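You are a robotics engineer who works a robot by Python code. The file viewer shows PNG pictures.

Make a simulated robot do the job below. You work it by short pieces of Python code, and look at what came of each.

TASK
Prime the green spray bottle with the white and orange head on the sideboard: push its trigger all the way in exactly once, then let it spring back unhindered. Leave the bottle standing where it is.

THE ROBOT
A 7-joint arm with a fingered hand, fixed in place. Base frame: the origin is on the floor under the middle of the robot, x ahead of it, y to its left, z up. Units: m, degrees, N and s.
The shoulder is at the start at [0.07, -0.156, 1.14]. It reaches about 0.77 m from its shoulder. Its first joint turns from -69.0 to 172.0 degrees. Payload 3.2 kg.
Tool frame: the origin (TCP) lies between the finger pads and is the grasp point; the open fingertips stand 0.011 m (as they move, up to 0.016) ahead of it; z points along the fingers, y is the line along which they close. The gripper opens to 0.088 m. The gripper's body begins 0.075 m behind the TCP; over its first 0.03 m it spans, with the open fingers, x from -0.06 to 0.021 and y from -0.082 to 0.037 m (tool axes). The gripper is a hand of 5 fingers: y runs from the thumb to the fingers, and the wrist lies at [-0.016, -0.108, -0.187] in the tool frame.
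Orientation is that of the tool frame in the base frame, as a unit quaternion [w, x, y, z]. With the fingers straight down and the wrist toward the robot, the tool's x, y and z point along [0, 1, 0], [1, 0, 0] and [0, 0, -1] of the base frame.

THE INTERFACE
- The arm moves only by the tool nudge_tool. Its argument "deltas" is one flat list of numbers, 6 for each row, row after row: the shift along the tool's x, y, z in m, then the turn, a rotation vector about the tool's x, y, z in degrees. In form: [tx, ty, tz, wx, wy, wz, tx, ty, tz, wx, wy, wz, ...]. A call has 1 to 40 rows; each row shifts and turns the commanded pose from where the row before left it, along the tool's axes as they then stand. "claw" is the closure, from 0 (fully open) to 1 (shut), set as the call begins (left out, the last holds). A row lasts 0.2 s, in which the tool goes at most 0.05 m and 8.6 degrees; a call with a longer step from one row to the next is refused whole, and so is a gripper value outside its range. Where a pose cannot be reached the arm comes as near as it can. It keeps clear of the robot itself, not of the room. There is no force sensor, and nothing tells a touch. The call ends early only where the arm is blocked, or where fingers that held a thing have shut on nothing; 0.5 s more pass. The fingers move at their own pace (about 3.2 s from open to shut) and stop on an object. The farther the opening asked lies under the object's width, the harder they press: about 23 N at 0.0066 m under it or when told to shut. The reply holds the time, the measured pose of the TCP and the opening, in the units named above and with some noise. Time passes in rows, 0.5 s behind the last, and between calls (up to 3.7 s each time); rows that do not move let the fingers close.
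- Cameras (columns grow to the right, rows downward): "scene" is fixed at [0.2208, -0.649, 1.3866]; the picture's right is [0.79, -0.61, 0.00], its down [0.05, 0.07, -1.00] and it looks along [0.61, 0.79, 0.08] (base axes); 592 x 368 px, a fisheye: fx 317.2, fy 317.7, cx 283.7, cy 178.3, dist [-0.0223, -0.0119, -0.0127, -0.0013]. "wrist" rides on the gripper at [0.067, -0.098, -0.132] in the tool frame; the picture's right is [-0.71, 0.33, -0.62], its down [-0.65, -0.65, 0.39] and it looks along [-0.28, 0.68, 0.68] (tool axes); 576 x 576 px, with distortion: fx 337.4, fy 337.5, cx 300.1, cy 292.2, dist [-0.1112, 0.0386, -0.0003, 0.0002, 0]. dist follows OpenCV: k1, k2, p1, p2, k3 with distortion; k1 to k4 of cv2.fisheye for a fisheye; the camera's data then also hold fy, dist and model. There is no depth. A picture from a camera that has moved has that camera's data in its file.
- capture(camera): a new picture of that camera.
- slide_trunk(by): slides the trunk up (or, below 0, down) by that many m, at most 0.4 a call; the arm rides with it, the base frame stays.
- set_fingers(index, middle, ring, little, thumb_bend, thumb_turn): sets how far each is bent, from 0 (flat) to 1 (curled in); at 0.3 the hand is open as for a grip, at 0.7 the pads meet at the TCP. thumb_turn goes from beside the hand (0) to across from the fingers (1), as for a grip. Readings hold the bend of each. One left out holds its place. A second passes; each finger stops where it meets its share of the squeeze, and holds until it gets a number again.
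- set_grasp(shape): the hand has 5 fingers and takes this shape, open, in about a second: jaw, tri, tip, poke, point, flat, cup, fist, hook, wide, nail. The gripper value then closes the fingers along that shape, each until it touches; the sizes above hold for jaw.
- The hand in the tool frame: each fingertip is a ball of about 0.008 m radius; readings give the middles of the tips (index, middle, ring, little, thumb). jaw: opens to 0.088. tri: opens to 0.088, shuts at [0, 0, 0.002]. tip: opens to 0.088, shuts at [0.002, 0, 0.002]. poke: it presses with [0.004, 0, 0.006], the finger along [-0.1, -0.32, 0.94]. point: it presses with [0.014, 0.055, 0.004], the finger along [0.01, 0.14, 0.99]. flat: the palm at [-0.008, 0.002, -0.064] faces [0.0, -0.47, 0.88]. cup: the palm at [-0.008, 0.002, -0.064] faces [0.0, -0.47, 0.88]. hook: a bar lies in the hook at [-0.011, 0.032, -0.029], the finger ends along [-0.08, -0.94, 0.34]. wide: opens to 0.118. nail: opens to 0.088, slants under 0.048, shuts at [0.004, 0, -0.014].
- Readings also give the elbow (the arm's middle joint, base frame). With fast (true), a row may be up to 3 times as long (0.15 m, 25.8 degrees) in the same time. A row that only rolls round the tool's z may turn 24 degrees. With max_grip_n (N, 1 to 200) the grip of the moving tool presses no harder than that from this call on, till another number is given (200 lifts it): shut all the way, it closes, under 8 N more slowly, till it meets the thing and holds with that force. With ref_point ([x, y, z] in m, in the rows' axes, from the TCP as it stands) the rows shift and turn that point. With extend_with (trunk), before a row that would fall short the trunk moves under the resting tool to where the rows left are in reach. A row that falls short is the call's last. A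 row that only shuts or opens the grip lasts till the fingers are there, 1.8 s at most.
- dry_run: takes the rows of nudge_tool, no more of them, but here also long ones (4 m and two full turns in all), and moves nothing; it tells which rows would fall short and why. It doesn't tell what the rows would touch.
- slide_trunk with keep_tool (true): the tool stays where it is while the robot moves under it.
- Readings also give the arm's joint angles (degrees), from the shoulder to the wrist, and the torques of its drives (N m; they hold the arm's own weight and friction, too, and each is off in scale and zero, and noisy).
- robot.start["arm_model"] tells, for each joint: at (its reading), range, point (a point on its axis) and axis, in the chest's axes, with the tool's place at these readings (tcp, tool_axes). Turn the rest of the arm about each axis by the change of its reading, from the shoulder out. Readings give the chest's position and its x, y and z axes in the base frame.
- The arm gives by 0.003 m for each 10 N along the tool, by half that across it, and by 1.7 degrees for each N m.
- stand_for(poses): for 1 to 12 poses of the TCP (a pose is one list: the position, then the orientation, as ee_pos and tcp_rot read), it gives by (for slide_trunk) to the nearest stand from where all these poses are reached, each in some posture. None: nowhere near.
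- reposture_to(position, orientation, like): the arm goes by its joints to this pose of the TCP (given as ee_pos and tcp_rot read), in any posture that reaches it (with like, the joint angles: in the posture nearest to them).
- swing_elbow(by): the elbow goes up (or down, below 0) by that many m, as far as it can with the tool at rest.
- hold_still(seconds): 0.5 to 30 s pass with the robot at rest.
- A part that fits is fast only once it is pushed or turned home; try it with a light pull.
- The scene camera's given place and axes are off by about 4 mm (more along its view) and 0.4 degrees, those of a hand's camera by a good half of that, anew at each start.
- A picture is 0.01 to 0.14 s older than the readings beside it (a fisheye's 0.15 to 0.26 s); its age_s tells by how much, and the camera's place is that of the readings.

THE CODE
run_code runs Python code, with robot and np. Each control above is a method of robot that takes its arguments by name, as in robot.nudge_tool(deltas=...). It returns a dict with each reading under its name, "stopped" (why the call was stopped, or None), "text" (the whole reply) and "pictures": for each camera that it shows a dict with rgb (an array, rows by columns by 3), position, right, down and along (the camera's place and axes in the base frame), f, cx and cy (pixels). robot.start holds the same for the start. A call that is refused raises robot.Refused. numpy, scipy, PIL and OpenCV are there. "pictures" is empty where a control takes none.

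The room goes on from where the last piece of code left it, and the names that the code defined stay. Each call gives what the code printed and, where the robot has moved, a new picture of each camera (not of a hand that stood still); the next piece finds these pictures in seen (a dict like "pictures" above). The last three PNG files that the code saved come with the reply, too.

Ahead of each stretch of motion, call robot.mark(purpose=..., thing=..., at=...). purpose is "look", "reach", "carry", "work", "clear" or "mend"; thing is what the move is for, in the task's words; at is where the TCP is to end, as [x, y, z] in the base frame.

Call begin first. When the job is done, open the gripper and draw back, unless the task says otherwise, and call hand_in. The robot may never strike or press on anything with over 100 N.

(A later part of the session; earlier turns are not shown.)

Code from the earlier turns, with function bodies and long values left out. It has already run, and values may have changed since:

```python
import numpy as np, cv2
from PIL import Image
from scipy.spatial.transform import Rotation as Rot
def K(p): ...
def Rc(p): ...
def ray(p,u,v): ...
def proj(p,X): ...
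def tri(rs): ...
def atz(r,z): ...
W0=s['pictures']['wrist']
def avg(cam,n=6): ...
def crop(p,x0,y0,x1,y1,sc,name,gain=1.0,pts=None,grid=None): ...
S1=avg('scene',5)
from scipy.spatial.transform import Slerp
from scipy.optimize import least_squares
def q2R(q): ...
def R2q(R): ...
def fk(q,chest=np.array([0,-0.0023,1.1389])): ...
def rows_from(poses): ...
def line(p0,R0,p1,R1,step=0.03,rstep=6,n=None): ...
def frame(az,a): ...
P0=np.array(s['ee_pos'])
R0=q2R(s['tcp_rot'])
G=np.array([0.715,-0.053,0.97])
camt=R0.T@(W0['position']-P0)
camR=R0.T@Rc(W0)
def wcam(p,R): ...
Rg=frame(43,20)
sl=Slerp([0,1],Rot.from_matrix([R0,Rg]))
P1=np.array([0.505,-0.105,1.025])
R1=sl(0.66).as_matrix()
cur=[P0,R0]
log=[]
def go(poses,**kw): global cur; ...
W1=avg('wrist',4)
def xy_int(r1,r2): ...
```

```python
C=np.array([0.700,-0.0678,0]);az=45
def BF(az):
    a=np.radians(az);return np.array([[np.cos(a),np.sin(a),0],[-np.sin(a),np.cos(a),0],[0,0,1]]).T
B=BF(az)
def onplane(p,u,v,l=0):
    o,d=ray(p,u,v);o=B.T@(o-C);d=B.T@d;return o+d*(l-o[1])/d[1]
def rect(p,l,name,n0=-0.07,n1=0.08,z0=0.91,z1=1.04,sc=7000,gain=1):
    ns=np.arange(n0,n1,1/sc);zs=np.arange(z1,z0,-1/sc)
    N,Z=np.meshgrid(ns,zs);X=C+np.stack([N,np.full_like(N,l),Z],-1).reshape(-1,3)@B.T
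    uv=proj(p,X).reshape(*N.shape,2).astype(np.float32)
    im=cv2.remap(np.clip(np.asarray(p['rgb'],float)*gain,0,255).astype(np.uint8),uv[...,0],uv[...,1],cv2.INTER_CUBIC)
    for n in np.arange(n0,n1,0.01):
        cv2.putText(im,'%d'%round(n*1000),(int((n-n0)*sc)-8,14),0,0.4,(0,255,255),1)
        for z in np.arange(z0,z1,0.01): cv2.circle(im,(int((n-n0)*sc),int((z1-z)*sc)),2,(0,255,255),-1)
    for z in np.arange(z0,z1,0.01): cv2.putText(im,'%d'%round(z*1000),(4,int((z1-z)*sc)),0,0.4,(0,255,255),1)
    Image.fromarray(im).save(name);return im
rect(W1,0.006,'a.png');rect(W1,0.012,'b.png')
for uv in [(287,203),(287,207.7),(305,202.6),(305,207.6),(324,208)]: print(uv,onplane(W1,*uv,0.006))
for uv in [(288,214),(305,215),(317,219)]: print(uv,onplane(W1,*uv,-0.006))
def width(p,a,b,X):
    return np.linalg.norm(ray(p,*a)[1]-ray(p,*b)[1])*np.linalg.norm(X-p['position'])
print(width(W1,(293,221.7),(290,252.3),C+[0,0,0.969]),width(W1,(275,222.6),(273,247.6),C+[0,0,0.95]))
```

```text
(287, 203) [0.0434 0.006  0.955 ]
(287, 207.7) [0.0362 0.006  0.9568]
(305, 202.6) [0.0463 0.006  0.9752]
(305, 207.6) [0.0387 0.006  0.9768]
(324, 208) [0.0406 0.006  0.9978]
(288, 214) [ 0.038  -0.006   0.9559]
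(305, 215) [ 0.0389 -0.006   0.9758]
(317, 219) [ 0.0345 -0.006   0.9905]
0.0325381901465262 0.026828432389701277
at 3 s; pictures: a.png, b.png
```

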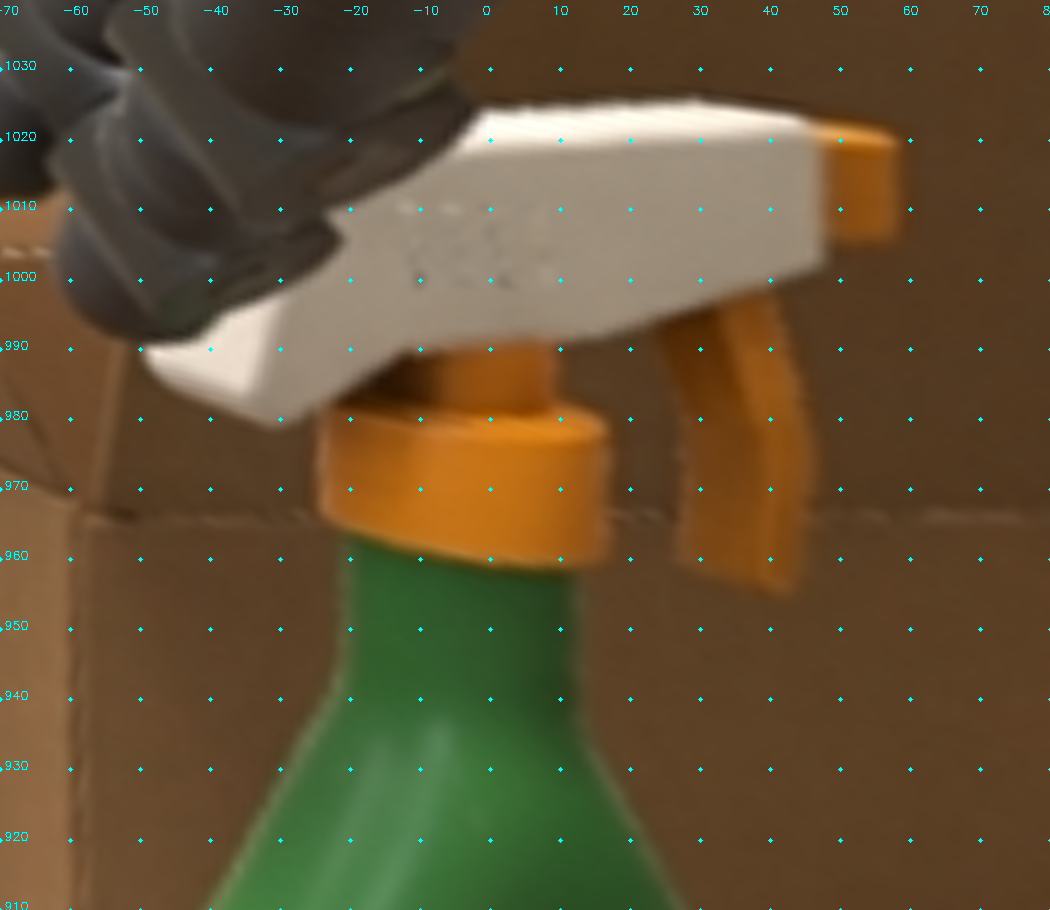

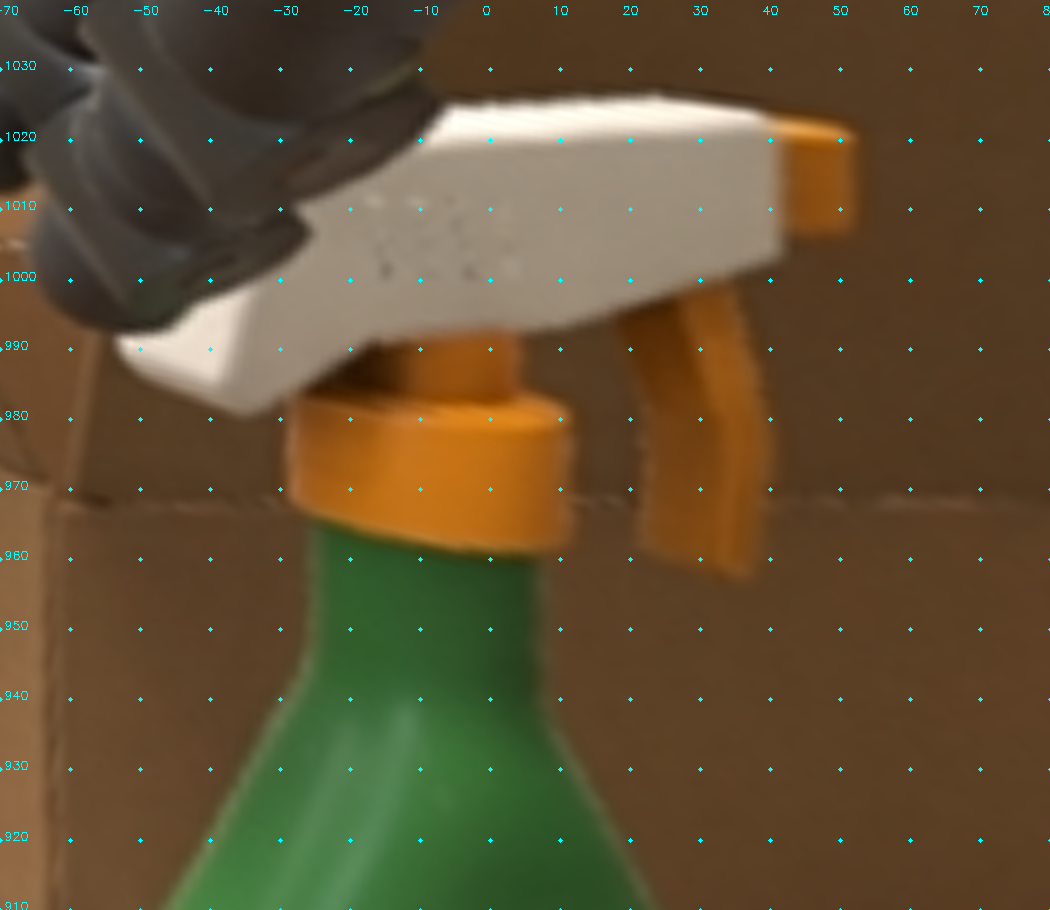

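```python
r=log[-1];Pm=np.array(r['ee_pos']);Rm=q2R(r['tcp_rot'])
T0=wcam(np.zeros(3),np.eye(3))
ft=np.array(r['fingertips']);print(proj(T0,ft))
crop(W0,210,200,440,490,4,'a.png',1.7,pts=proj(T0,ft),grid=20)
def onx(u,v,x):
    o,d=ray(T0,u,v);return o+d*(x-o[0])/d[0]
for uv in [(312,277),(328,268),(350,260),(392,243)]: print(uv,onx(*uv,0.011))
for uv in [(243,447),(270,437),(325,405)]: print(uv,onx(*uv,0.0))
S2=avg('scene',3)
crop(S2,120,290,310,368,7,'b.png',1.8,pts=proj(S2,Pm+ft@Rm.T))
Rg=frame(45,0)
G=C+B@np.array([0.008,0.002,0.970])
for d,dn in [(0.06,0),(0.08,-0.02),(0.1,-0.04),(0.1,-0.06)]:
    p=G-d*Rg[:,2]+dn*Rg[:,1]
    c=wcam(p,Rg)
    print(d,dn,p,proj(c,C+np.array([[0,0,0.97],[0.043,0,0.956],[0.043,0,0.975],[0.056,0,1.015],[-0.04,0,0.983]])@B.T).round())
print(robot.dry_run(deltas=rows_from(line(*cur,p,Rg)+line(p,Rg,G,Rg)[1:]))['text'])
def ik(p,R,q0):
    def f(q):
        pp,RR,_=fk(q);return np.r_[(pp-p)*1000,np.degrees(Rot.from_matrix(R.T@RR).as_rotvec())*3,(q-q0)*0.01]
    return least_squares(f,q0).x
q=np.array(r['joint angles'])
for pp,RR in line(*cur,p,Rg)+line(p,Rg,G,Rg)[1:]:
    q=ik(pp,RR,q);print(q.round(),fk(q)[2][3],fk(q)[2][5])
```

```text
[[315.0674 277.9984]
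 [332.0023 298.698 ]
 [355.1107 315.163 ]
 [395.6912 329.0166]
 [250.2796 450.7136]]
(312, 277) [ 0.011   0.0496 -0.0006]
(328, 268) [ 0.011   0.0477 -0.0157]
(350, 260) [ 0.011   0.0402 -0.0356]
(392, 243) [ 0.011   0.0308 -0.0646]
(243, 447) [ 0.     -0.0521  0.0095]
(270, 437) [ 0.     -0.0489 -0.0096]
(325, 405) [ 0.     -0.039  -0.0385]
0.06 0 [ 0.6618 -0.0183  0.97  ] [[232. 387.]
 [245. 325.]
 [265. 341.]
 [309. 360.]
 [217. 457.]]
0.08 -0.02 [ 0.6335 -0.0183  0.97  ] [[231. 369.]
 [243. 315.]
 [261. 330.]
 [302. 347.]
 [218. 429.]]
0.1 -0.04 [ 0.6052 -0.0183  0.97  ] [[231. 355.]
 [242. 306.]
 [258. 320.]
 [296. 337.]
 [219. 407.]]
0.1 -0.06 [ 0.5911 -0.0324  0.97  ] [[242. 336.]
 [252. 291.]
 [267. 305.]
 [303. 322.]
 [232. 385.]]
every row is in reach
fingertips at the last pose, as now bent (base frame): [[0.739, -0.025, 0.961], [0.744, -0.026, 0.98], [0.74, -0.024, 0.998], [0.724, -0.013, 1.016], [0.669, -0.1, 0.97]]
[ 110.   53.   74.  130. -143.  -84.   40.] [ 0.234  -0.338   1.1901] [ 0.3381 -0.055   1.1531]
[ 109.   48.   71.  128. -148.  -85.   40.] [ 0.2482 -0.3241  1.1901] [ 0.3416 -0.0406  1.1338]
[ 108.   44.   68.  126. -154.  -86.   40.] [ 0.2613 -0.3094  1.1892] [ 0.3456 -0.0274  1.1138]
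[ 106.   40.   66.  123. -159.  -87.   40.] [ 0.2732 -0.294   1.1873] [ 0.3502 -0.0156  1.0932]
[ 105.   35.   63.  120. -163.  -88.   39.] [ 0.2837 -0.2781  1.1845] [ 0.3553 -0.0051  1.0722]
[ 104.   31.   60.  116. -168.  -88.   39.] [ 0.2929 -0.262   1.1807] [0.3611 0.0041 1.0508]
[ 103.   27.   57.  112. -172.  -89.   38.] [ 0.3008 -0.2457  1.1759] [0.3676 0.0118 1.0292]
[ 101.   22.   55.  107. -175.  -89.   37.] [ 0.3073 -0.2295  1.1701] [0.3748 0.0183 1.0077]
[ 100.   18.   52.  102. -179.  -88.   36.] [ 0.3125 -0.2134  1.1631] [0.3828 0.0234 0.9863]
[  99.   18.   52.   96. -179.  -83.   36.] [ 0.3131 -0.212   1.161 ] [0.4111 0.0164 0.9863]
[  98.   17.   52.   90. -179.  -77.   36.] [ 0.3142 -0.2083  1.1574] [0.4394 0.0093 0.9863]
[  97.   16.   52.   82. -179.  -72.   37.] [ 0.3158 -0.2021  1.1521] [0.4677 0.0022 0.9863]
[  95.   14.   52.   73. -179.  -66.   37.] [ 0.3176 -0.193   1.1447] [ 0.4959 -0.0049  0.9863]
at 3 s; pictures: scene, wrist, a.png, b.png
```

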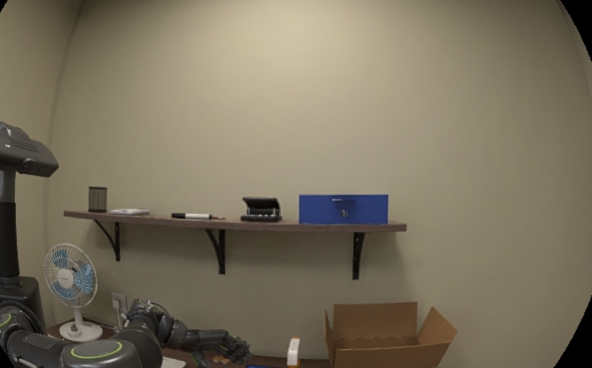

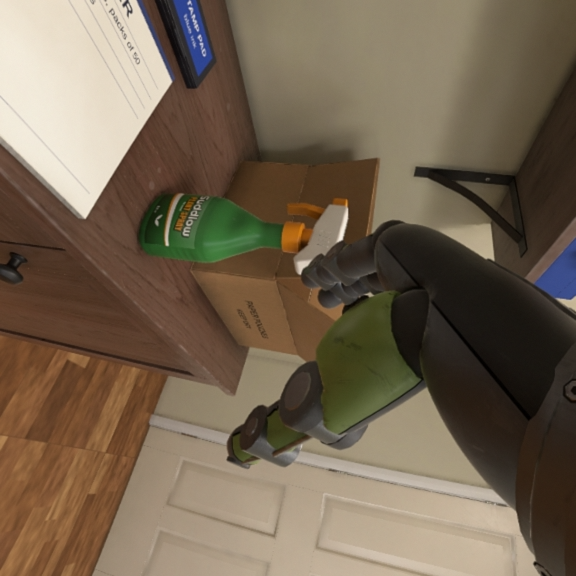

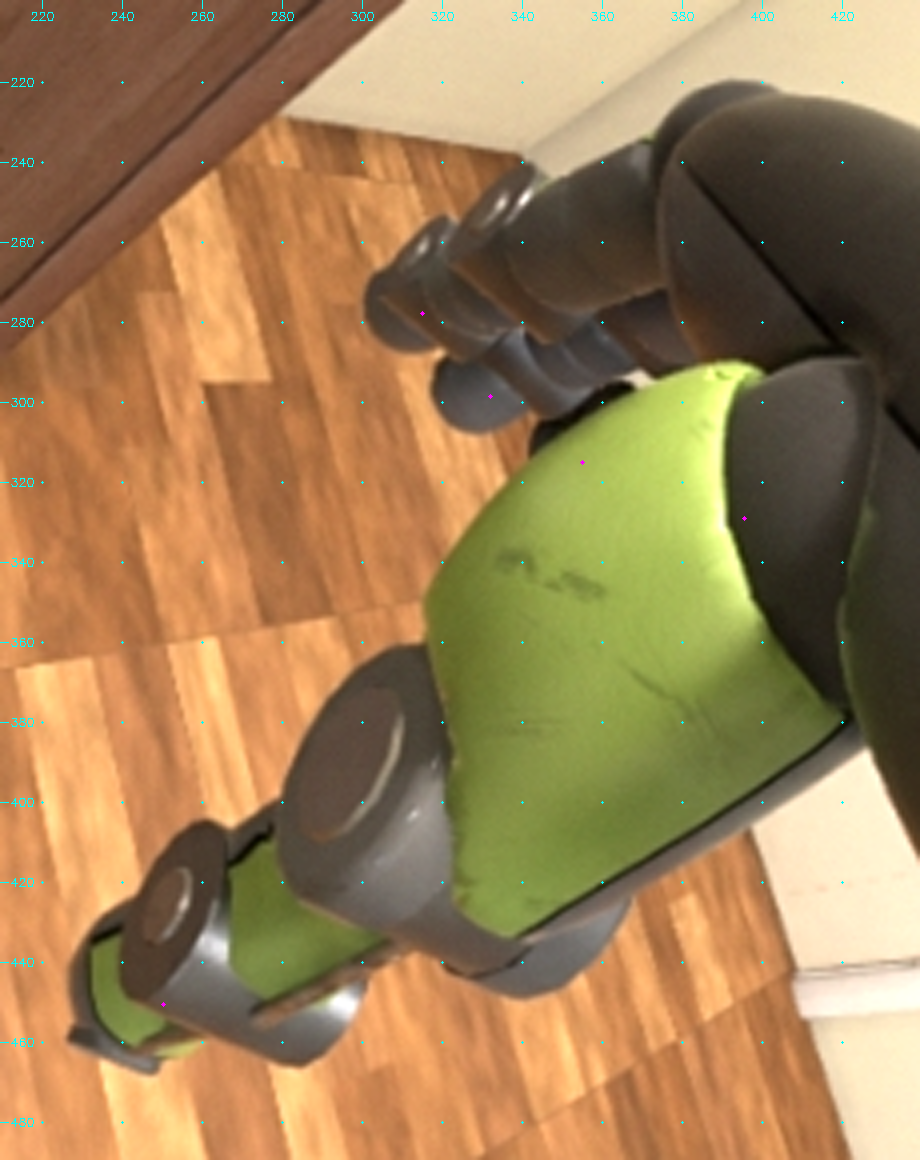

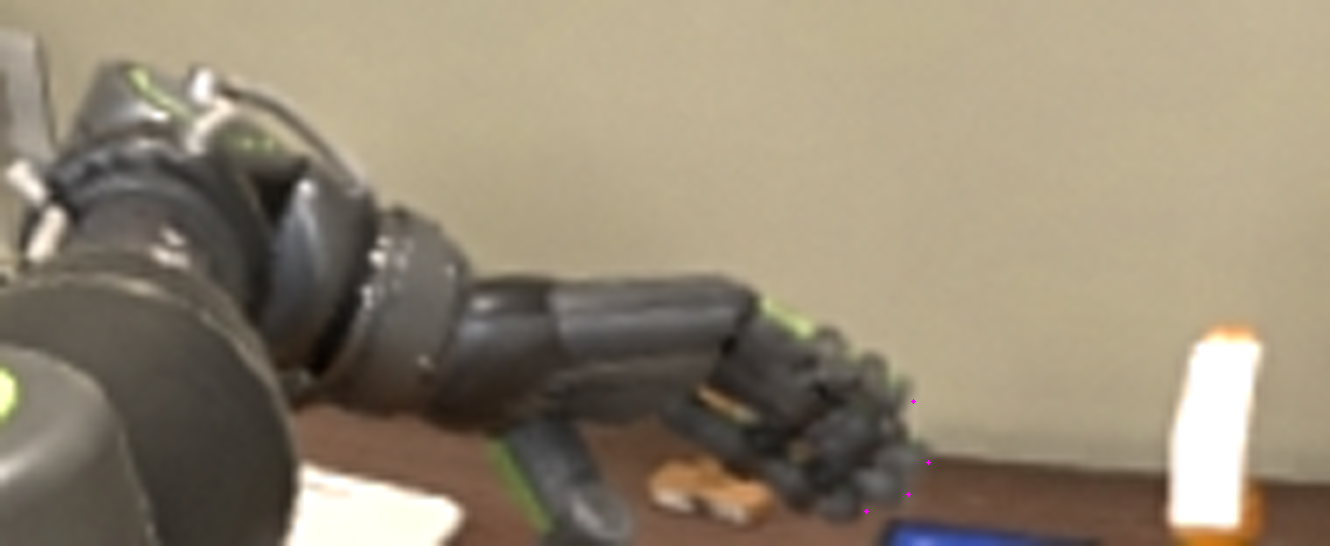

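```python
Rg=frame(45,5)@Rot.from_euler('z',6,degrees=True).as_matrix()
G=C+B@np.array([0.010,0.002,0.9705])
P2=G-0.058*Rg[:,2]
def bez(p0,pc,p1,R0,R1,n):
    sl=Slerp([0,1],Rot.from_matrix([R0,R1]))
    return [((1-t)**2*p0+2*t*(1-t)*pc+t*t*p1,sl(t).as_matrix()) for t in np.linspace(0,1,n+1)]
poses=bez(cur[0],P2-0.045*Rg[:,2]-0.03*Rg[:,1],P2,cur[1],Rg,9)
print(np.array(rows_from(poses)).reshape(-1,6))
d=robot.dry_run(deltas=rows_from(poses+line(P2,Rg,G,Rg)[1:]));print(d['text'])
for p,R in poses: print(((p+ft@R.T-C)@B)[:,1].min().round(3),end=' ')
if 'every row is in reach' in d['text']:
    robot.mark(purpose='reach',thing='green spray bottle',at=[float(x) for x in G])
    r=go(poses)
    W2=avg('wrist',4)
    crop(W2,170,290,350,480,6,'a.png',1.1,grid=10)
    rect(W2,0.007,'b.png')
```

```text
[[ 0.0143  0.0287  0.0044 -1.5987 -4.0664 -0.7385]
 [ 0.012   0.0265  0.0045 -1.5987 -4.0664 -0.7385]
 [ 0.0099  0.0241  0.0048 -1.5987 -4.0664 -0.7385]
 [ 0.0079  0.0217  0.0053 -1.5987 -4.0664 -0.7385]
 [ 0.006   0.0192  0.0059 -1.5987 -4.0664 -0.7385]
 [ 0.0043  0.0166  0.0066 -1.5987 -4.0664 -0.7385]
 [ 0.0028  0.0139  0.0075 -1.5987 -4.0664 -0.7385]
 [ 0.0014  0.0111  0.0084 -1.5987 -4.0664 -0.7385]
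 [ 0.0002  0.0083  0.0094 -1.5987 -4.0664 -0.7385]]
every row is in reach
fingertips at the last pose, as now bent (base frame): [[0.741, -0.023, 0.967], [0.745, -0.027, 0.986], [0.742, -0.027, 1.004], [0.725, -0.019, 1.023], [0.67, -0.098, 0.965]]
0.08 0.081 0.081 0.081 0.079 0.077 0.073 0.069 0.062 0.055 time_s: 5.2
ee_pos: [0.6668, -0.0188, 0.9746]
tcp_rot: [0.637, 0.318, 0.665, -0.225]
opening: 0.088
shape: jaw
bend: [0.3, 0.3, 0.3, 0.3, 0.3, 0.98]
fingertips: [[0.009, 0.0506, -0.0009], [-0.0098, 0.0523, 0.0034], [-0.0277, 0.0513, -0.0009], [-0.0466, 0.0469, -0.0195], [-0.0004, -0.054, 0.0023]]
joint angles: [109.6, -1.3, 35.0, 81.6, -159.8, -71.8, 57.0]
joint torques: [13.87, 2.11, 3.99, -3.71, -0.68, -0.92, 0.18]
elbow: [0.3103, -0.1322, 1.1984]
joints allow a turn about the tool's z of: [70.0, -90.0]
trunk travel left (down, up): [-0.766, 0.074]
chest position: [0.002, -0.0009, 1.1389]
chest axes: [[1.0, 0.0, -0.0011], [0.0, 1.0, 0.0005], [0.0011, -0.0005, 1.0]]
err [ 0.002  -0.0003 -0.001 ] [ 0.0099 -0.0114  0.1037]
at 5 s; pictures: scene, wrist, a.png, b.png
```

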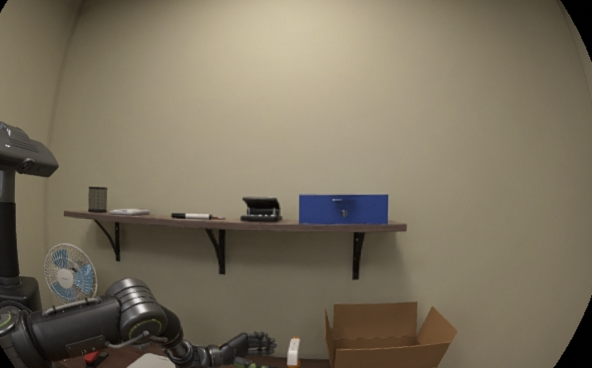

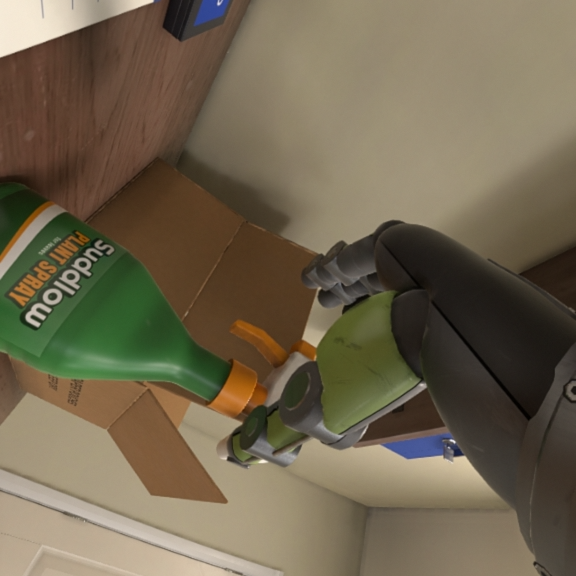

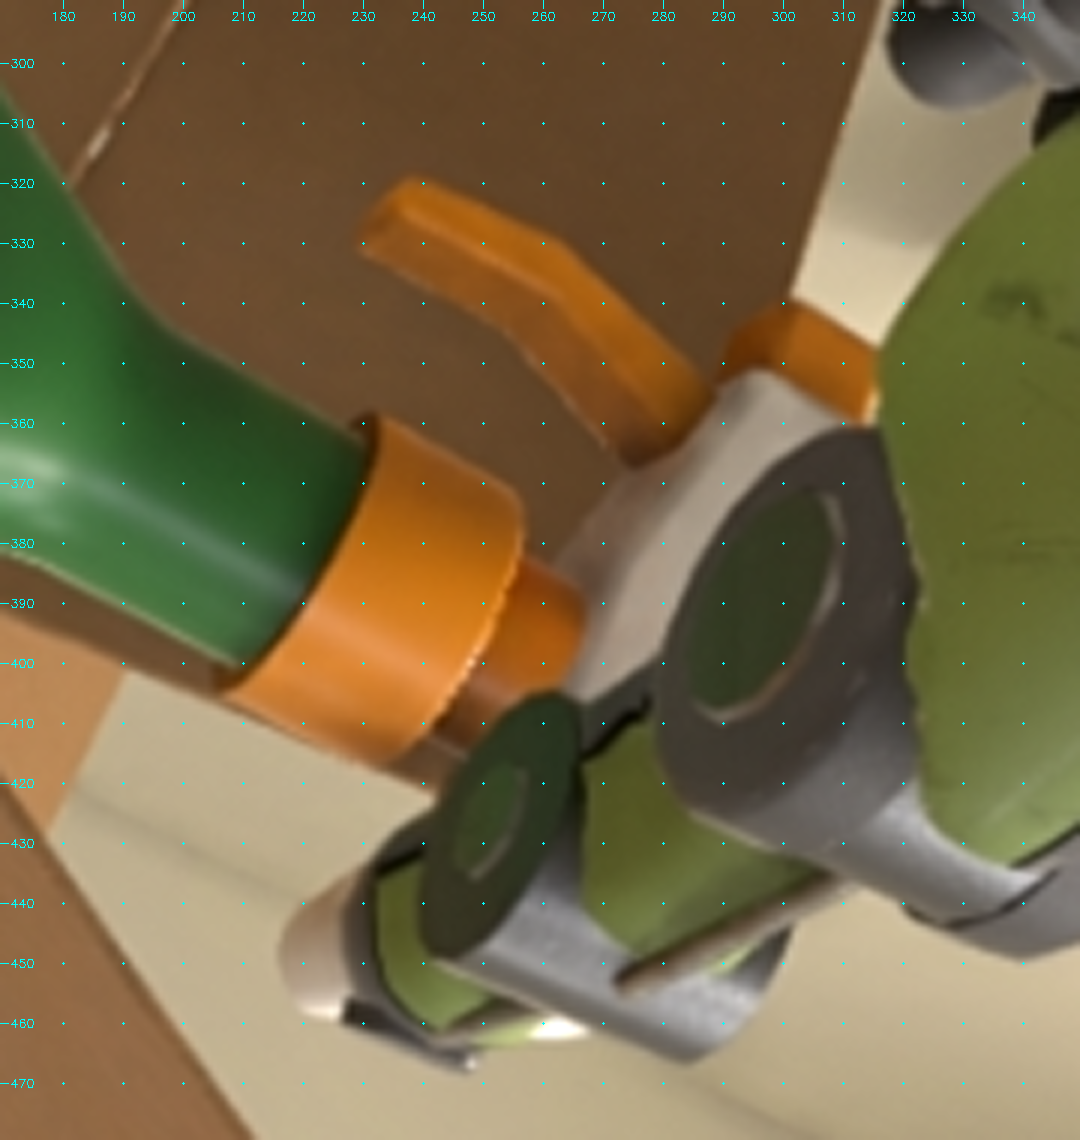

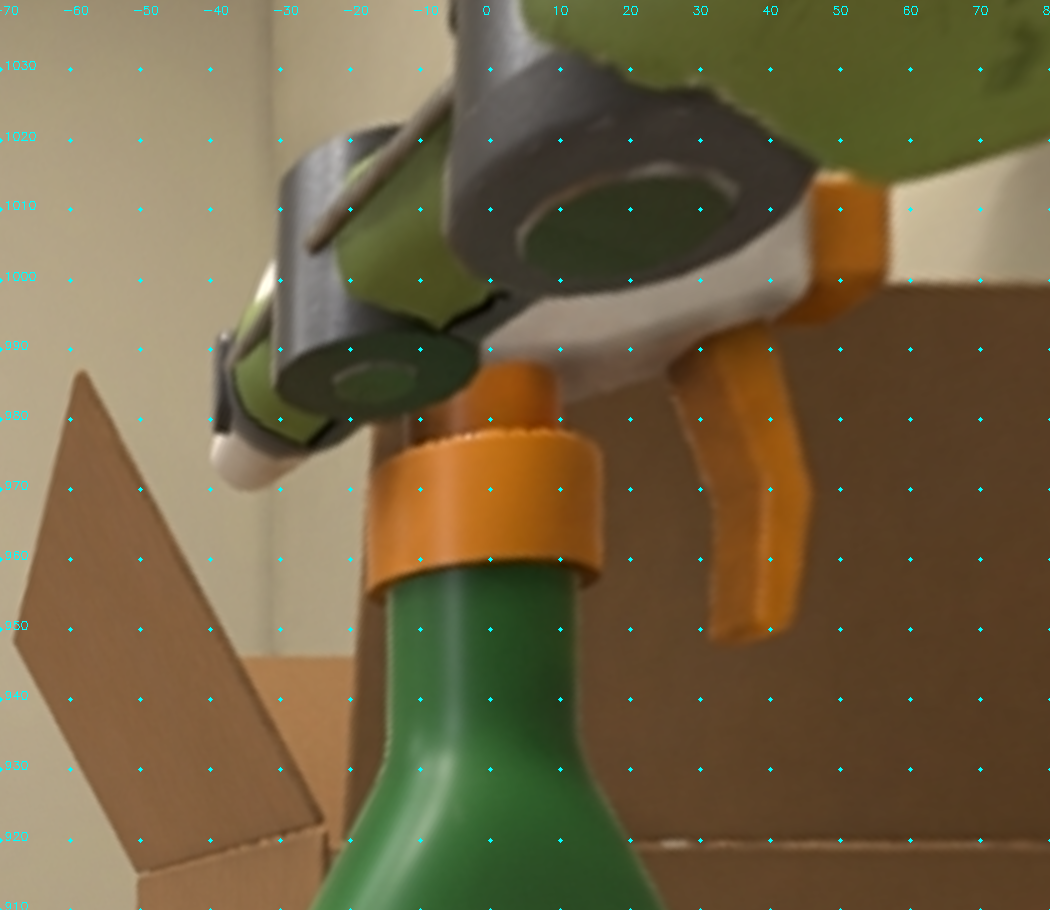

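```python
feat={
'FLtop':{'W0':(212.5,32),'W1':(275.5,279),'W2':(148,389)},
'FRtop':{'W0':(340.5,102.5),'W1':(296,354),'W2':(108,429)},
'flapR':{'W0':(391.5,82.5),'S1':(450,342),'W2':(151,494)},
'flapL':{'S1':(335.7,349),'W2':(227.5,502.5)},
'lflap':{'S1':(324.5,308),'W1':(378,158)},
'BLtop':{'W1':(308,165),'W2':(245,221)},
'BLbot':{'W1':(243,160),'W2':(157,156)},
'FRbot':{'W0':(301,145),'W1':(240,345),'W2':(25,392)},
'FLbot':{'W0':(180,100),'W1':(191.5,268.5)},
'paper':{'W0':(47.5,88),'W1':(83,218.5)},
'pad':{'W1':(187,87),'W2':(163,28)},
'knee':{'W1':(305,202.6),'W2':(263,329.5)},
'noz':{'W1':(333.5,198),'W2':(301,339.5)},
'shr':{'W1':(328.5,203.7),'W2':(296,351)},
'tipT':{'W1':(287,203),'W2':(238,319)},
'collar':{'W1':(291.5,237),'W2':(232,387)},
}
PIC={'W0':W0,'W1':W1,'W2':W2,'S1':S1}
def sheet(feat,name):
    tiles=[]
    for k,o in feat.items():
        for c,(u,v) in o.items():
            M=np.array([[1/7,0,u-84/7],[0,1/7,v-84/7]])
            t=cv2.warpAffine(np.clip(np.asarray(PIC[c]['rgb'],float)*1.4,0,255).astype(np.uint8),M,(168,168),flags=cv2.INTER_CUBIC|cv2.WARP_INVERSE_MAP)
            cv2.circle(t,(84,84),2,(0,255,255),-1);cv2.putText(t,k+' '+c,(2,12),0,0.45,(0,255,255),1);tiles.append(t)
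    while len(tiles)%7: tiles.append(tiles[0]*0)
    Image.fromarray(np.vstack([np.hstack(tiles[i:i+7]) for i in range(0,len(tiles),7)])).save(name)
sheet(feat,'a.png')
crop(W2,290,240,370,320,12,'b.png',1.5,pts=proj(T0,ft),grid=10)
```

```text
at 5 s; pictures: a.png, b.png
```

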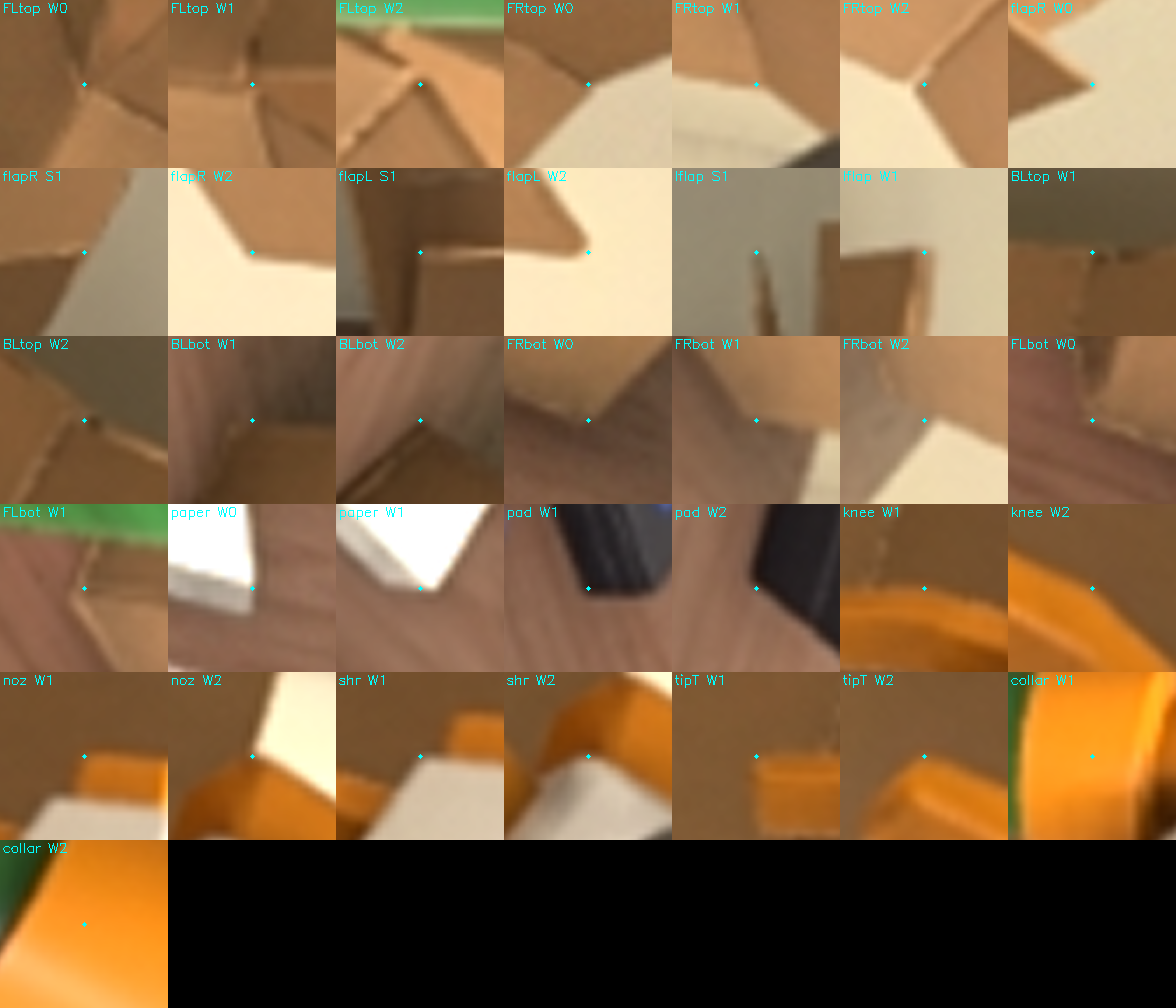

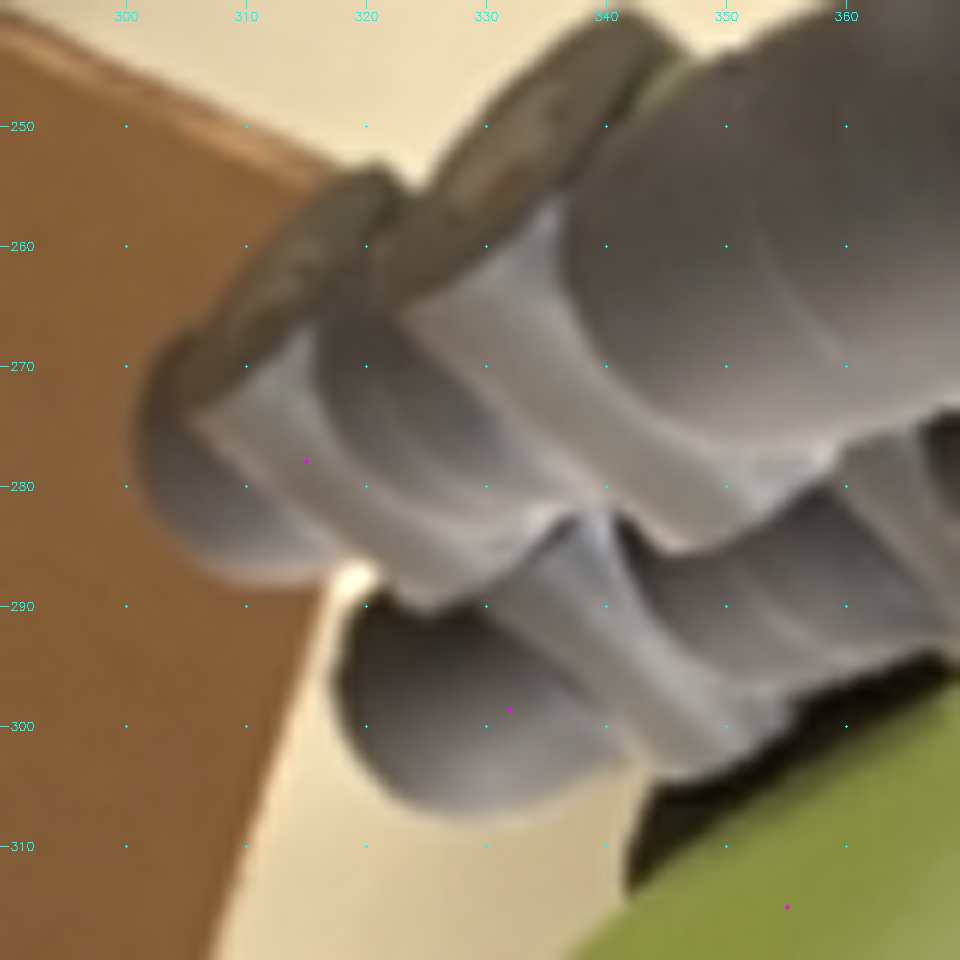

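```python
feat.update({
'FLtop':{'W0':(212.7,32.6),'W1':(275.3,279),'W2':(147.7,388.3)},
'FRtop':{'W0':(341,103),'W1':(296.7,354.7),'W2':(107,429.3)},
'flapR':{'W0':(391.8,82.7),'S1':(450.3,342),'W2':(150.7,494.7)},
'flapL':{'S1':(335.7,349),'W2':(228,503)},
'lflap':{'S1':(324.5,308),'W1':(377.6,157.5)},
'BLtop':{'W1':(307.7,164.3),'W2':(244.7,220.3)},
'BLbot':{'W1':(241.5,160.3),'W2':(157.3,156.2)},
'FRbot':{'W0':(301,145.3),'W1':(239.5,345.3)},
'FLbot':{'W0':(179.7,99.7),'W1':(190.8,269)},
'paper':{'W0':(48,87.5),'W1':(85,219.2)},
'pad':{'W1':(187,88.3),'W2':(162.7,27)},
'noz':{'W1':(333.3,197.6),'W2':(301.3,339.3)},
})
def adj(p,x):
    c=dict(p);M=Rc(p);c['position']=np.array(p['position'])+M@x[:3]*0.001
    M=M@Rot.from_rotvec(np.radians(x[3:6])).as_matrix();c['right'],c['down'],c['along']=M.T;return c
names=list(feat)
X0=np.array([tri([ray(PIC[c],*uv) for c,uv in feat[k].items()])[0] for k in names])
def cams(x): return {'S1':adj(S1,x[6:12]),'W0':adj(adj(W0,x[:6]),x[12:18]),'W1':adj(adj(W1,x[:6]),x[18:24]),'W2':adj(W2,x[:6])}
def res(x,wf=1):
    cs=cams(x);X=x[24:].reshape(-1,3);o=[]
    for k,Xi in zip(names,X):
        for c,uv in feat[k].items(): o+=list((proj(cs[c],Xi)[0]-uv)/0.5)
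    o+=list(((proj(adj(T0,x[:6]),ft[:2])-[[312,277.3],[328.8,296.8]])*wf/1.0).ravel())
    sg=np.r_[[1.8]*3,[0.2]*3,[3,3,5],[0.35]*3,[0.5]*3,[0.06]*3,[0.5]*3,[0.06]*3]
    return np.r_[o,x[:24]/sg]
for wf in (0,1):
    sol=least_squares(res,np.r_[np.zeros(24),X0.ravel()],args=(wf,),loss='soft_l1',x_scale=np.r_[np.ones(24),np.full(X0.size,0.001)])
    x=sol.x;print(wf,sol.cost,x[:12])
    for k,Xi in list(zip(names,x[24:].reshape(-1,3)))[-5:]: print(k,Xi,B.T@(Xi-C))
    print(proj(adj(T0,x[:6]),ft[:2]))
xw=x[:6];xs=x[6:12];cs=cams(x)
```

```text
0 13.068531331016477 [ 1.0713  1.1514  0.6184 -0.2551  0.0117  0.008   0.7861  0.5296  1.0207
 -0.1945 -0.0556 -0.6474]
knee [ 0.7381 -0.0337  0.9748] [ 0.051  -0.0028  0.9748]
noz [ 0.7439 -0.0257  1.0058] [ 0.0608 -0.0013  1.0058]
shr [ 0.7314 -0.0329  1.0027] [0.0469 0.0024 1.0027]
tipT [ 0.7342 -0.0358  0.9545] [ 0.0468 -0.0016  0.9545]
collar [ 0.7049 -0.0692  0.9703] [ 0.0025 -0.0045  0.9703]
[[313.278  274.5506]
 [330.3402 295.3969]]
1 13.870947358591772 [ 1.8467  0.1176  0.8288 -0.2246  0.0281 -0.0418  0.7602  0.3118  1.4193
 -0.1469 -0.0569 -0.6986]
knee [ 0.7394 -0.0325  0.9752] [ 0.0528 -0.0029  0.9752]
noz [ 0.7452 -0.0245  1.0063] [ 0.0626 -0.0013  1.0063]
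shr [ 0.7326 -0.0317  1.0032] [0.0486 0.0025 1.0032]
tipT [ 0.7356 -0.0347  0.9549] [ 0.0486 -0.0018  0.9549]
collar [ 0.7061 -0.0682  0.9708] [ 0.0041 -0.0046  0.9708]
[[311.9296 276.4299]
 [329.0466 297.2376]]
at 5 s; pictures: none, as the robot has not moved
```

```python
S3=avg('scene',8)
r=log[-1];Pm=np.array(r['ee_pos']);Rm=Rc(W2)@camR.T
print(Pm,W2['position']-Rm@camt)
print(proj(S3,Pm+ft@Rm.T),proj(adj(S3,xs),Pm+ft@Rm.T))
crop(S3,240,325,310,368,16,'a.png',1.7,pts=proj(S3,Pm+ft@Rm.T),grid=5)
crop(W0,95,0,165,50,14,'b.png',1.5,grid=5)
crop(W2,195,305,325,425,9,'c.png',1.3,grid=5)
```

```text
[ 0.6668 -0.0188  0.9746] [ 0.666 -0.018  0.974]
[[274.6717 351.5944]
 [276.6941 346.2104]
 [275.4809 341.0229]
 [268.8717 335.2781]
 [269.2154 369.7253]] [[272.5625 350.833 ]
 [274.6526 345.4671]
 [273.5007 340.2571]
 [266.9529 334.4208]
 [266.8367 368.9447]]
at 5 s; pictures: a.png, b.png, c.png
```

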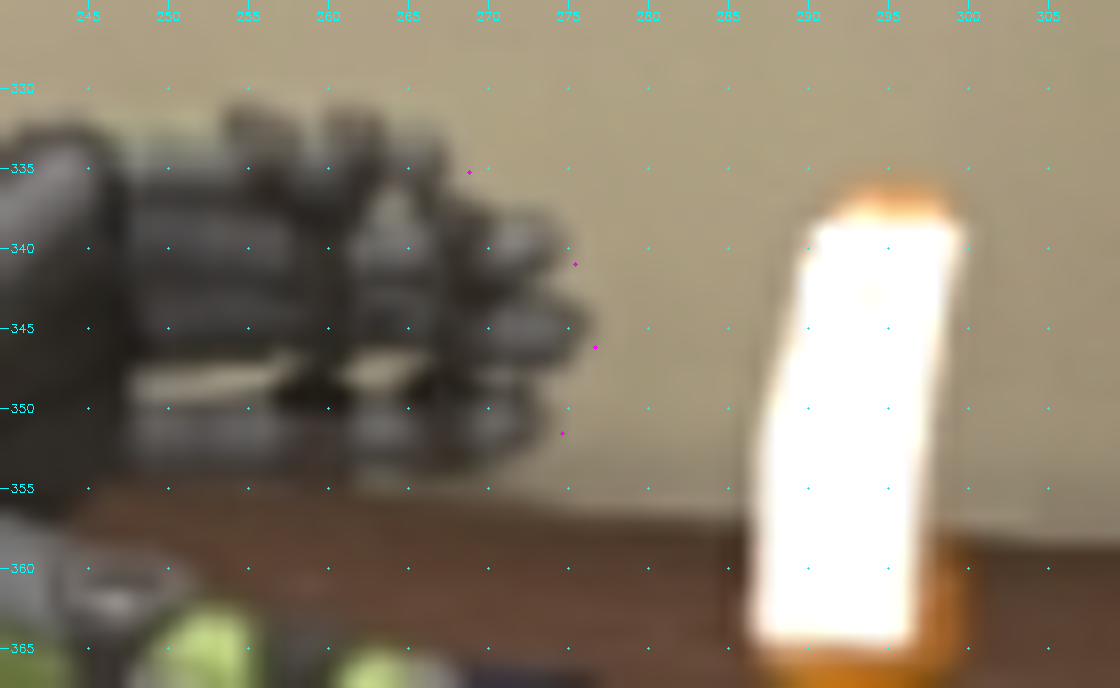

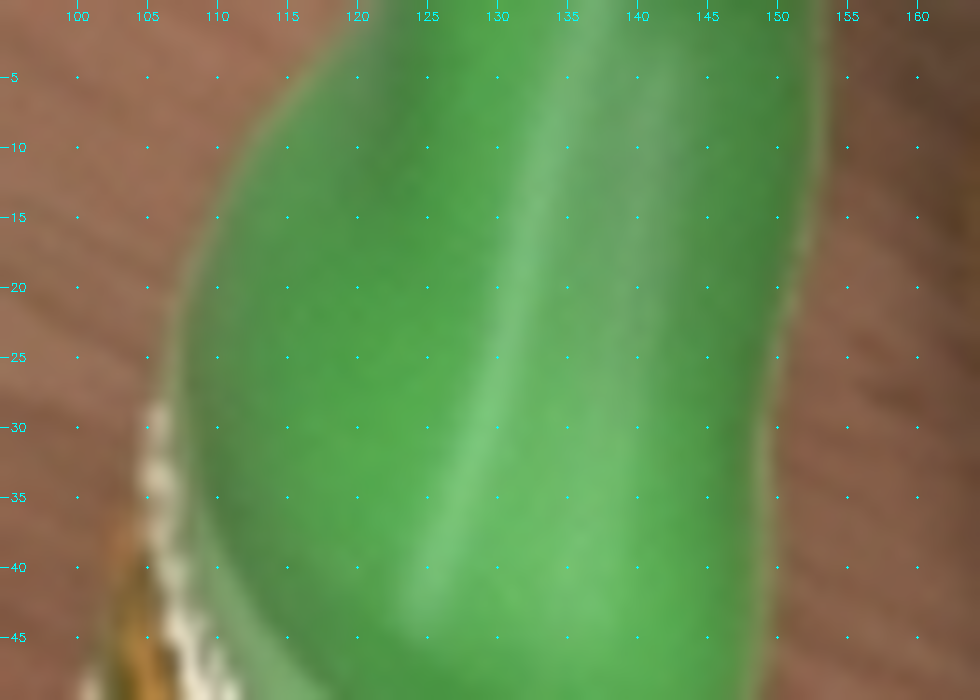

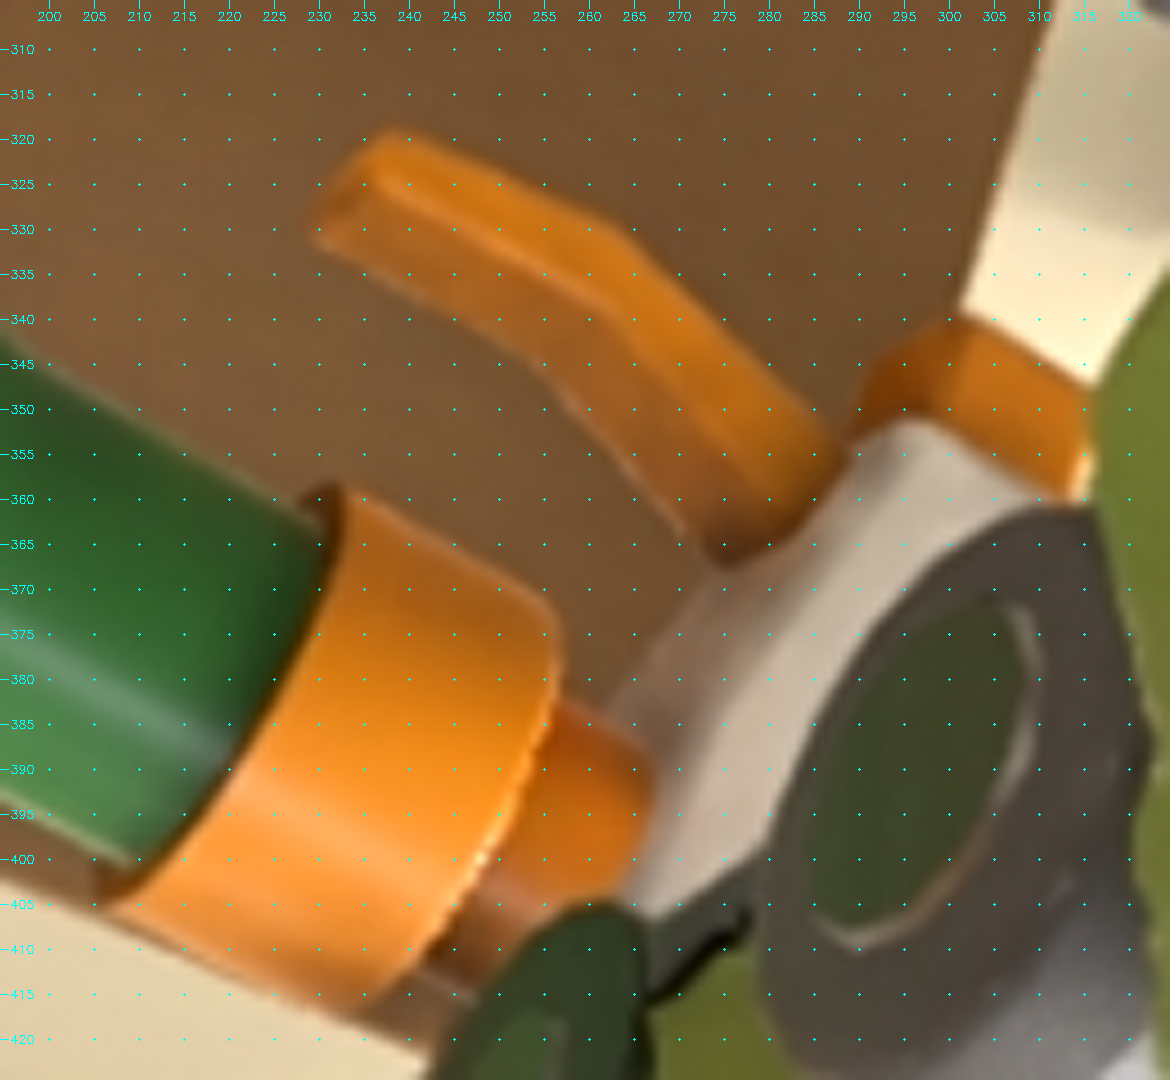

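```python
P2m=W2['position']-Rm@camt
P2m=(P2m*4+Pm)/5
tipsS=np.array([[271.3,351],[273.7,345.2],[272.3,340],[265.4,334.7]])
env=[k for k in names if k not in('knee','noz','shr','tipT','collar')]
Xe=np.array([X0[names.index(k)] for k in env])
# model points: name:(n,halfwidth,z), obs: (side,cam,uv)
mod={'knee':([0.046,0.006,0.975],[(1,'W1',(305,202.6)),(1,'W2',(263,329.7))]),
'kneeB':([0.039,0.006,0.975],[(1,'W1',(305,207.7)),(1,'W2',(261.5,338.5)),(-1,'W1',(305.5,215)),(-1,'W2',(253,344.7))]),
'tipT':([0.043,0.006,0.955],[(1,'W1',(287,203)),(1,'W2',(238,318.7))]),
'tipB':([0.037,0.006,0.955],[(1,'W1',(287,207)),(1,'W2',(235.5,324)),(-1,'W1',(287.5,214.2)),(-1,'W2',(228.5,331))]),
'noz':([0.056,0.008,1.006],[(1,'W1',(333.3,197.6)),(1,'W2',(301.3,339.3))]),
'nozT':([0.056,0.008,1.021],[(1,'W1',(346,198.3)),(1,'S1',(292.3,336.3)),(-1,'S1',(298.8,336.3))]),
'shr':([0.043,0.011,1.003],[(1,'W1',(328.5,203.7)),(1,'W2',(296,350.7))]),
'shrT':([0.043,0.011,1.022],[(1,'W1',(346,205.3)),(1,'S1',(290.5,338.6)),(-1,'S1',(299.6,338.6))]),
'tail':([-0.04,0.012,0.983],[(1,'W1',(294,259.5)),(-1,'W1',(296.5,274.5)),(1,'S1',(286.5,364.7)),(-1,'S1',(296.6,364.7))]),
}
mk=list(mod)
def res2(x):
    cs=cams(x);o=[];i=24
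    for k in env:
        for c,uv in feat[k].items(): o+=list((proj(cs[c],x[i:i+3])[0]-uv)/0.6)
        i+=3
    Cc=np.array([x[i],x[i+1],0]);zc=x[i+2];Bb=BF(x[i+3]*1000);i+=4
    for c,uv in (('W1',(291.5,237)),('W2',(231,387.5))): o+=list((proj(cs[c],Cc+[0,0,zc])[0]-uv)/0.5)
    o.append((proj(cs['S1'],Cc+[0,0,0.976]+0.0165*np.array([0.77,-0.637,0]))[0,0]-300)/0.4)
    for k in mk:
        n,w,z=x[i:i+3];i+=3
        for sd,c,uv in mod[k][1]: o+=list((proj(cs[c],Cc+Bb@[n,sd*w,z])[0]-uv)/(0.4 if c=='S1' else 0.7))
        o.append((w-mod[k][0][1])/0.002)
    o+=list(((proj(adj(T0,x[:6]),ft[:2])-[[312,277.3],[328.8,296.8]])/1.0).ravel())
    o+=list(((proj(cs['S1'],P2m+ft[:4]@Rm.T)-tipsS)/0.6).ravel())
    sg=np.r_[[1.8]*3,[0.2]*3,[3,3,5],[0.35]*3,[0.5]*3,[0.06]*3,[0.5]*3,[0.06]*3]
    return np.r_[o,x[:24]/sg]
x0=np.r_[x[:24],Xe.ravel(),0.705,-0.069,0.97,0.043,np.ravel([mod[k][0] for k in mk])]
sol=least_squares(res2,x0,loss='soft_l1',x_scale=np.r_[np.ones(24),np.full(len(x0)-24,0.001)])
y=sol.x;i=24+Xe.size
sd=np.sqrt(np.diag(np.linalg.inv(sol.jac.T@sol.jac)))
print(sol.cost,y[:12],y[i:i+4],sd[i:i+4])
for k,v in zip(mk,y[i+4:].reshape(-1,3)): print(k,v)
print(res2(y).round(1))
xw=y[:6];xs=y[6:12];cs=cams(y)
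C=np.array([y[i],y[i+1],0]);az=y[i+3]*1000;B=BF(az)
rect(cs['W1'],0.006,'a.png');rect(cs['W2'],0.006,'b.png');rect(cs['W1'],0.012,'c.png')
print((P2m+ft@Rm.T-C)@B)
```

```text
19.60589839801935 [ 1.9655  0.1542  0.4986 -0.2308 -0.0016 -0.0554  1.7725  1.0651  3.1037
 -0.1926  0.0977 -0.6695] [ 0.708  -0.0697  0.971   0.0445] [0.0011 0.0006 0.0007 0.0006]
knee [0.0475 0.0056 0.9749]
kneeB [0.0397 0.0063 0.9762]
tipT [0.0439 0.0061 0.9547]
tipB [0.0388 0.0061 0.955 ]
noz [0.0573 0.0073 1.0059]
nozT [0.0576 0.0085 1.0217]
shr [0.0437 0.0106 1.0029]
shrT [0.0424 0.0121 1.0226]
tail [-0.039   0.0127  0.9827]
[-0.2 -0.3  0.1  1.1 -0.1 -0.3 -0.   0.2  0.6 -0.5 -0.3  0.2  0.1  2.6
 -1.1 -1.1  0.3 -0.1 -0.1 -0.3 -0.1  0.  -0.2 -0.4 -0.2  0.1 -0.3  0.9
  0.5 -0.4 -0.4  1.4  0.6 -0.4  0.2 -0.3 -0.3  0.1  0.3 -0.4 -0.4  0.1
 -0.5  0.6  0.5 -0.1 -0.  -0.9 -0.2  0.3  2.6 -0.1 -0.7 -0.1 -1.1 -0.2
  0.   0.1 -0.  -0.2 -0.7 -0.9 -0.   0.5 -0.2 -0.   0.4 -0.1  0.2  0.
  0.  -0.  -0.   0.1 -1.1 -1.1  0.2  1.   0.1 -0.6 -0.  -0.1  0.1 -0.4
  0.3  0.4 -0.1 -0.3  1.2 -0.2  1.   0.5  0.3  1.2  0.2 -0.3  0.3  0.3
 -0.1 -0.2 -0.2  0.2  0.6 -0.8  0.5  0.3  0.5 -0.   0.4  0.2 -0.5 -0.2
 -0.5  0.2  1.   0.4 -0.1 -0.9  0.2  0.3 -0.2 -0.4 -0.7  0.4 -0.3  0.3
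  0.2 -0.6  1.1  0.1  0.3 -1.2 -0.  -0.3  0.6  0.4  0.6 -0.6  0.3 -1.9
 -0.2  0.4  0.  -0.5 -0.2 -0.  -0.1 -0.4  0.   0.1 -0.4 -0.2]
[[ 0.0576  0.0675  0.9708]
 [ 0.0572  0.0616  0.9892]
 [ 0.0542  0.0644  1.0072]
 [ 0.0477  0.0814  1.027 ]
 [-0.0474  0.064   0.9684]]
at 5 s; pictures: a.png, b.png, c.png
```

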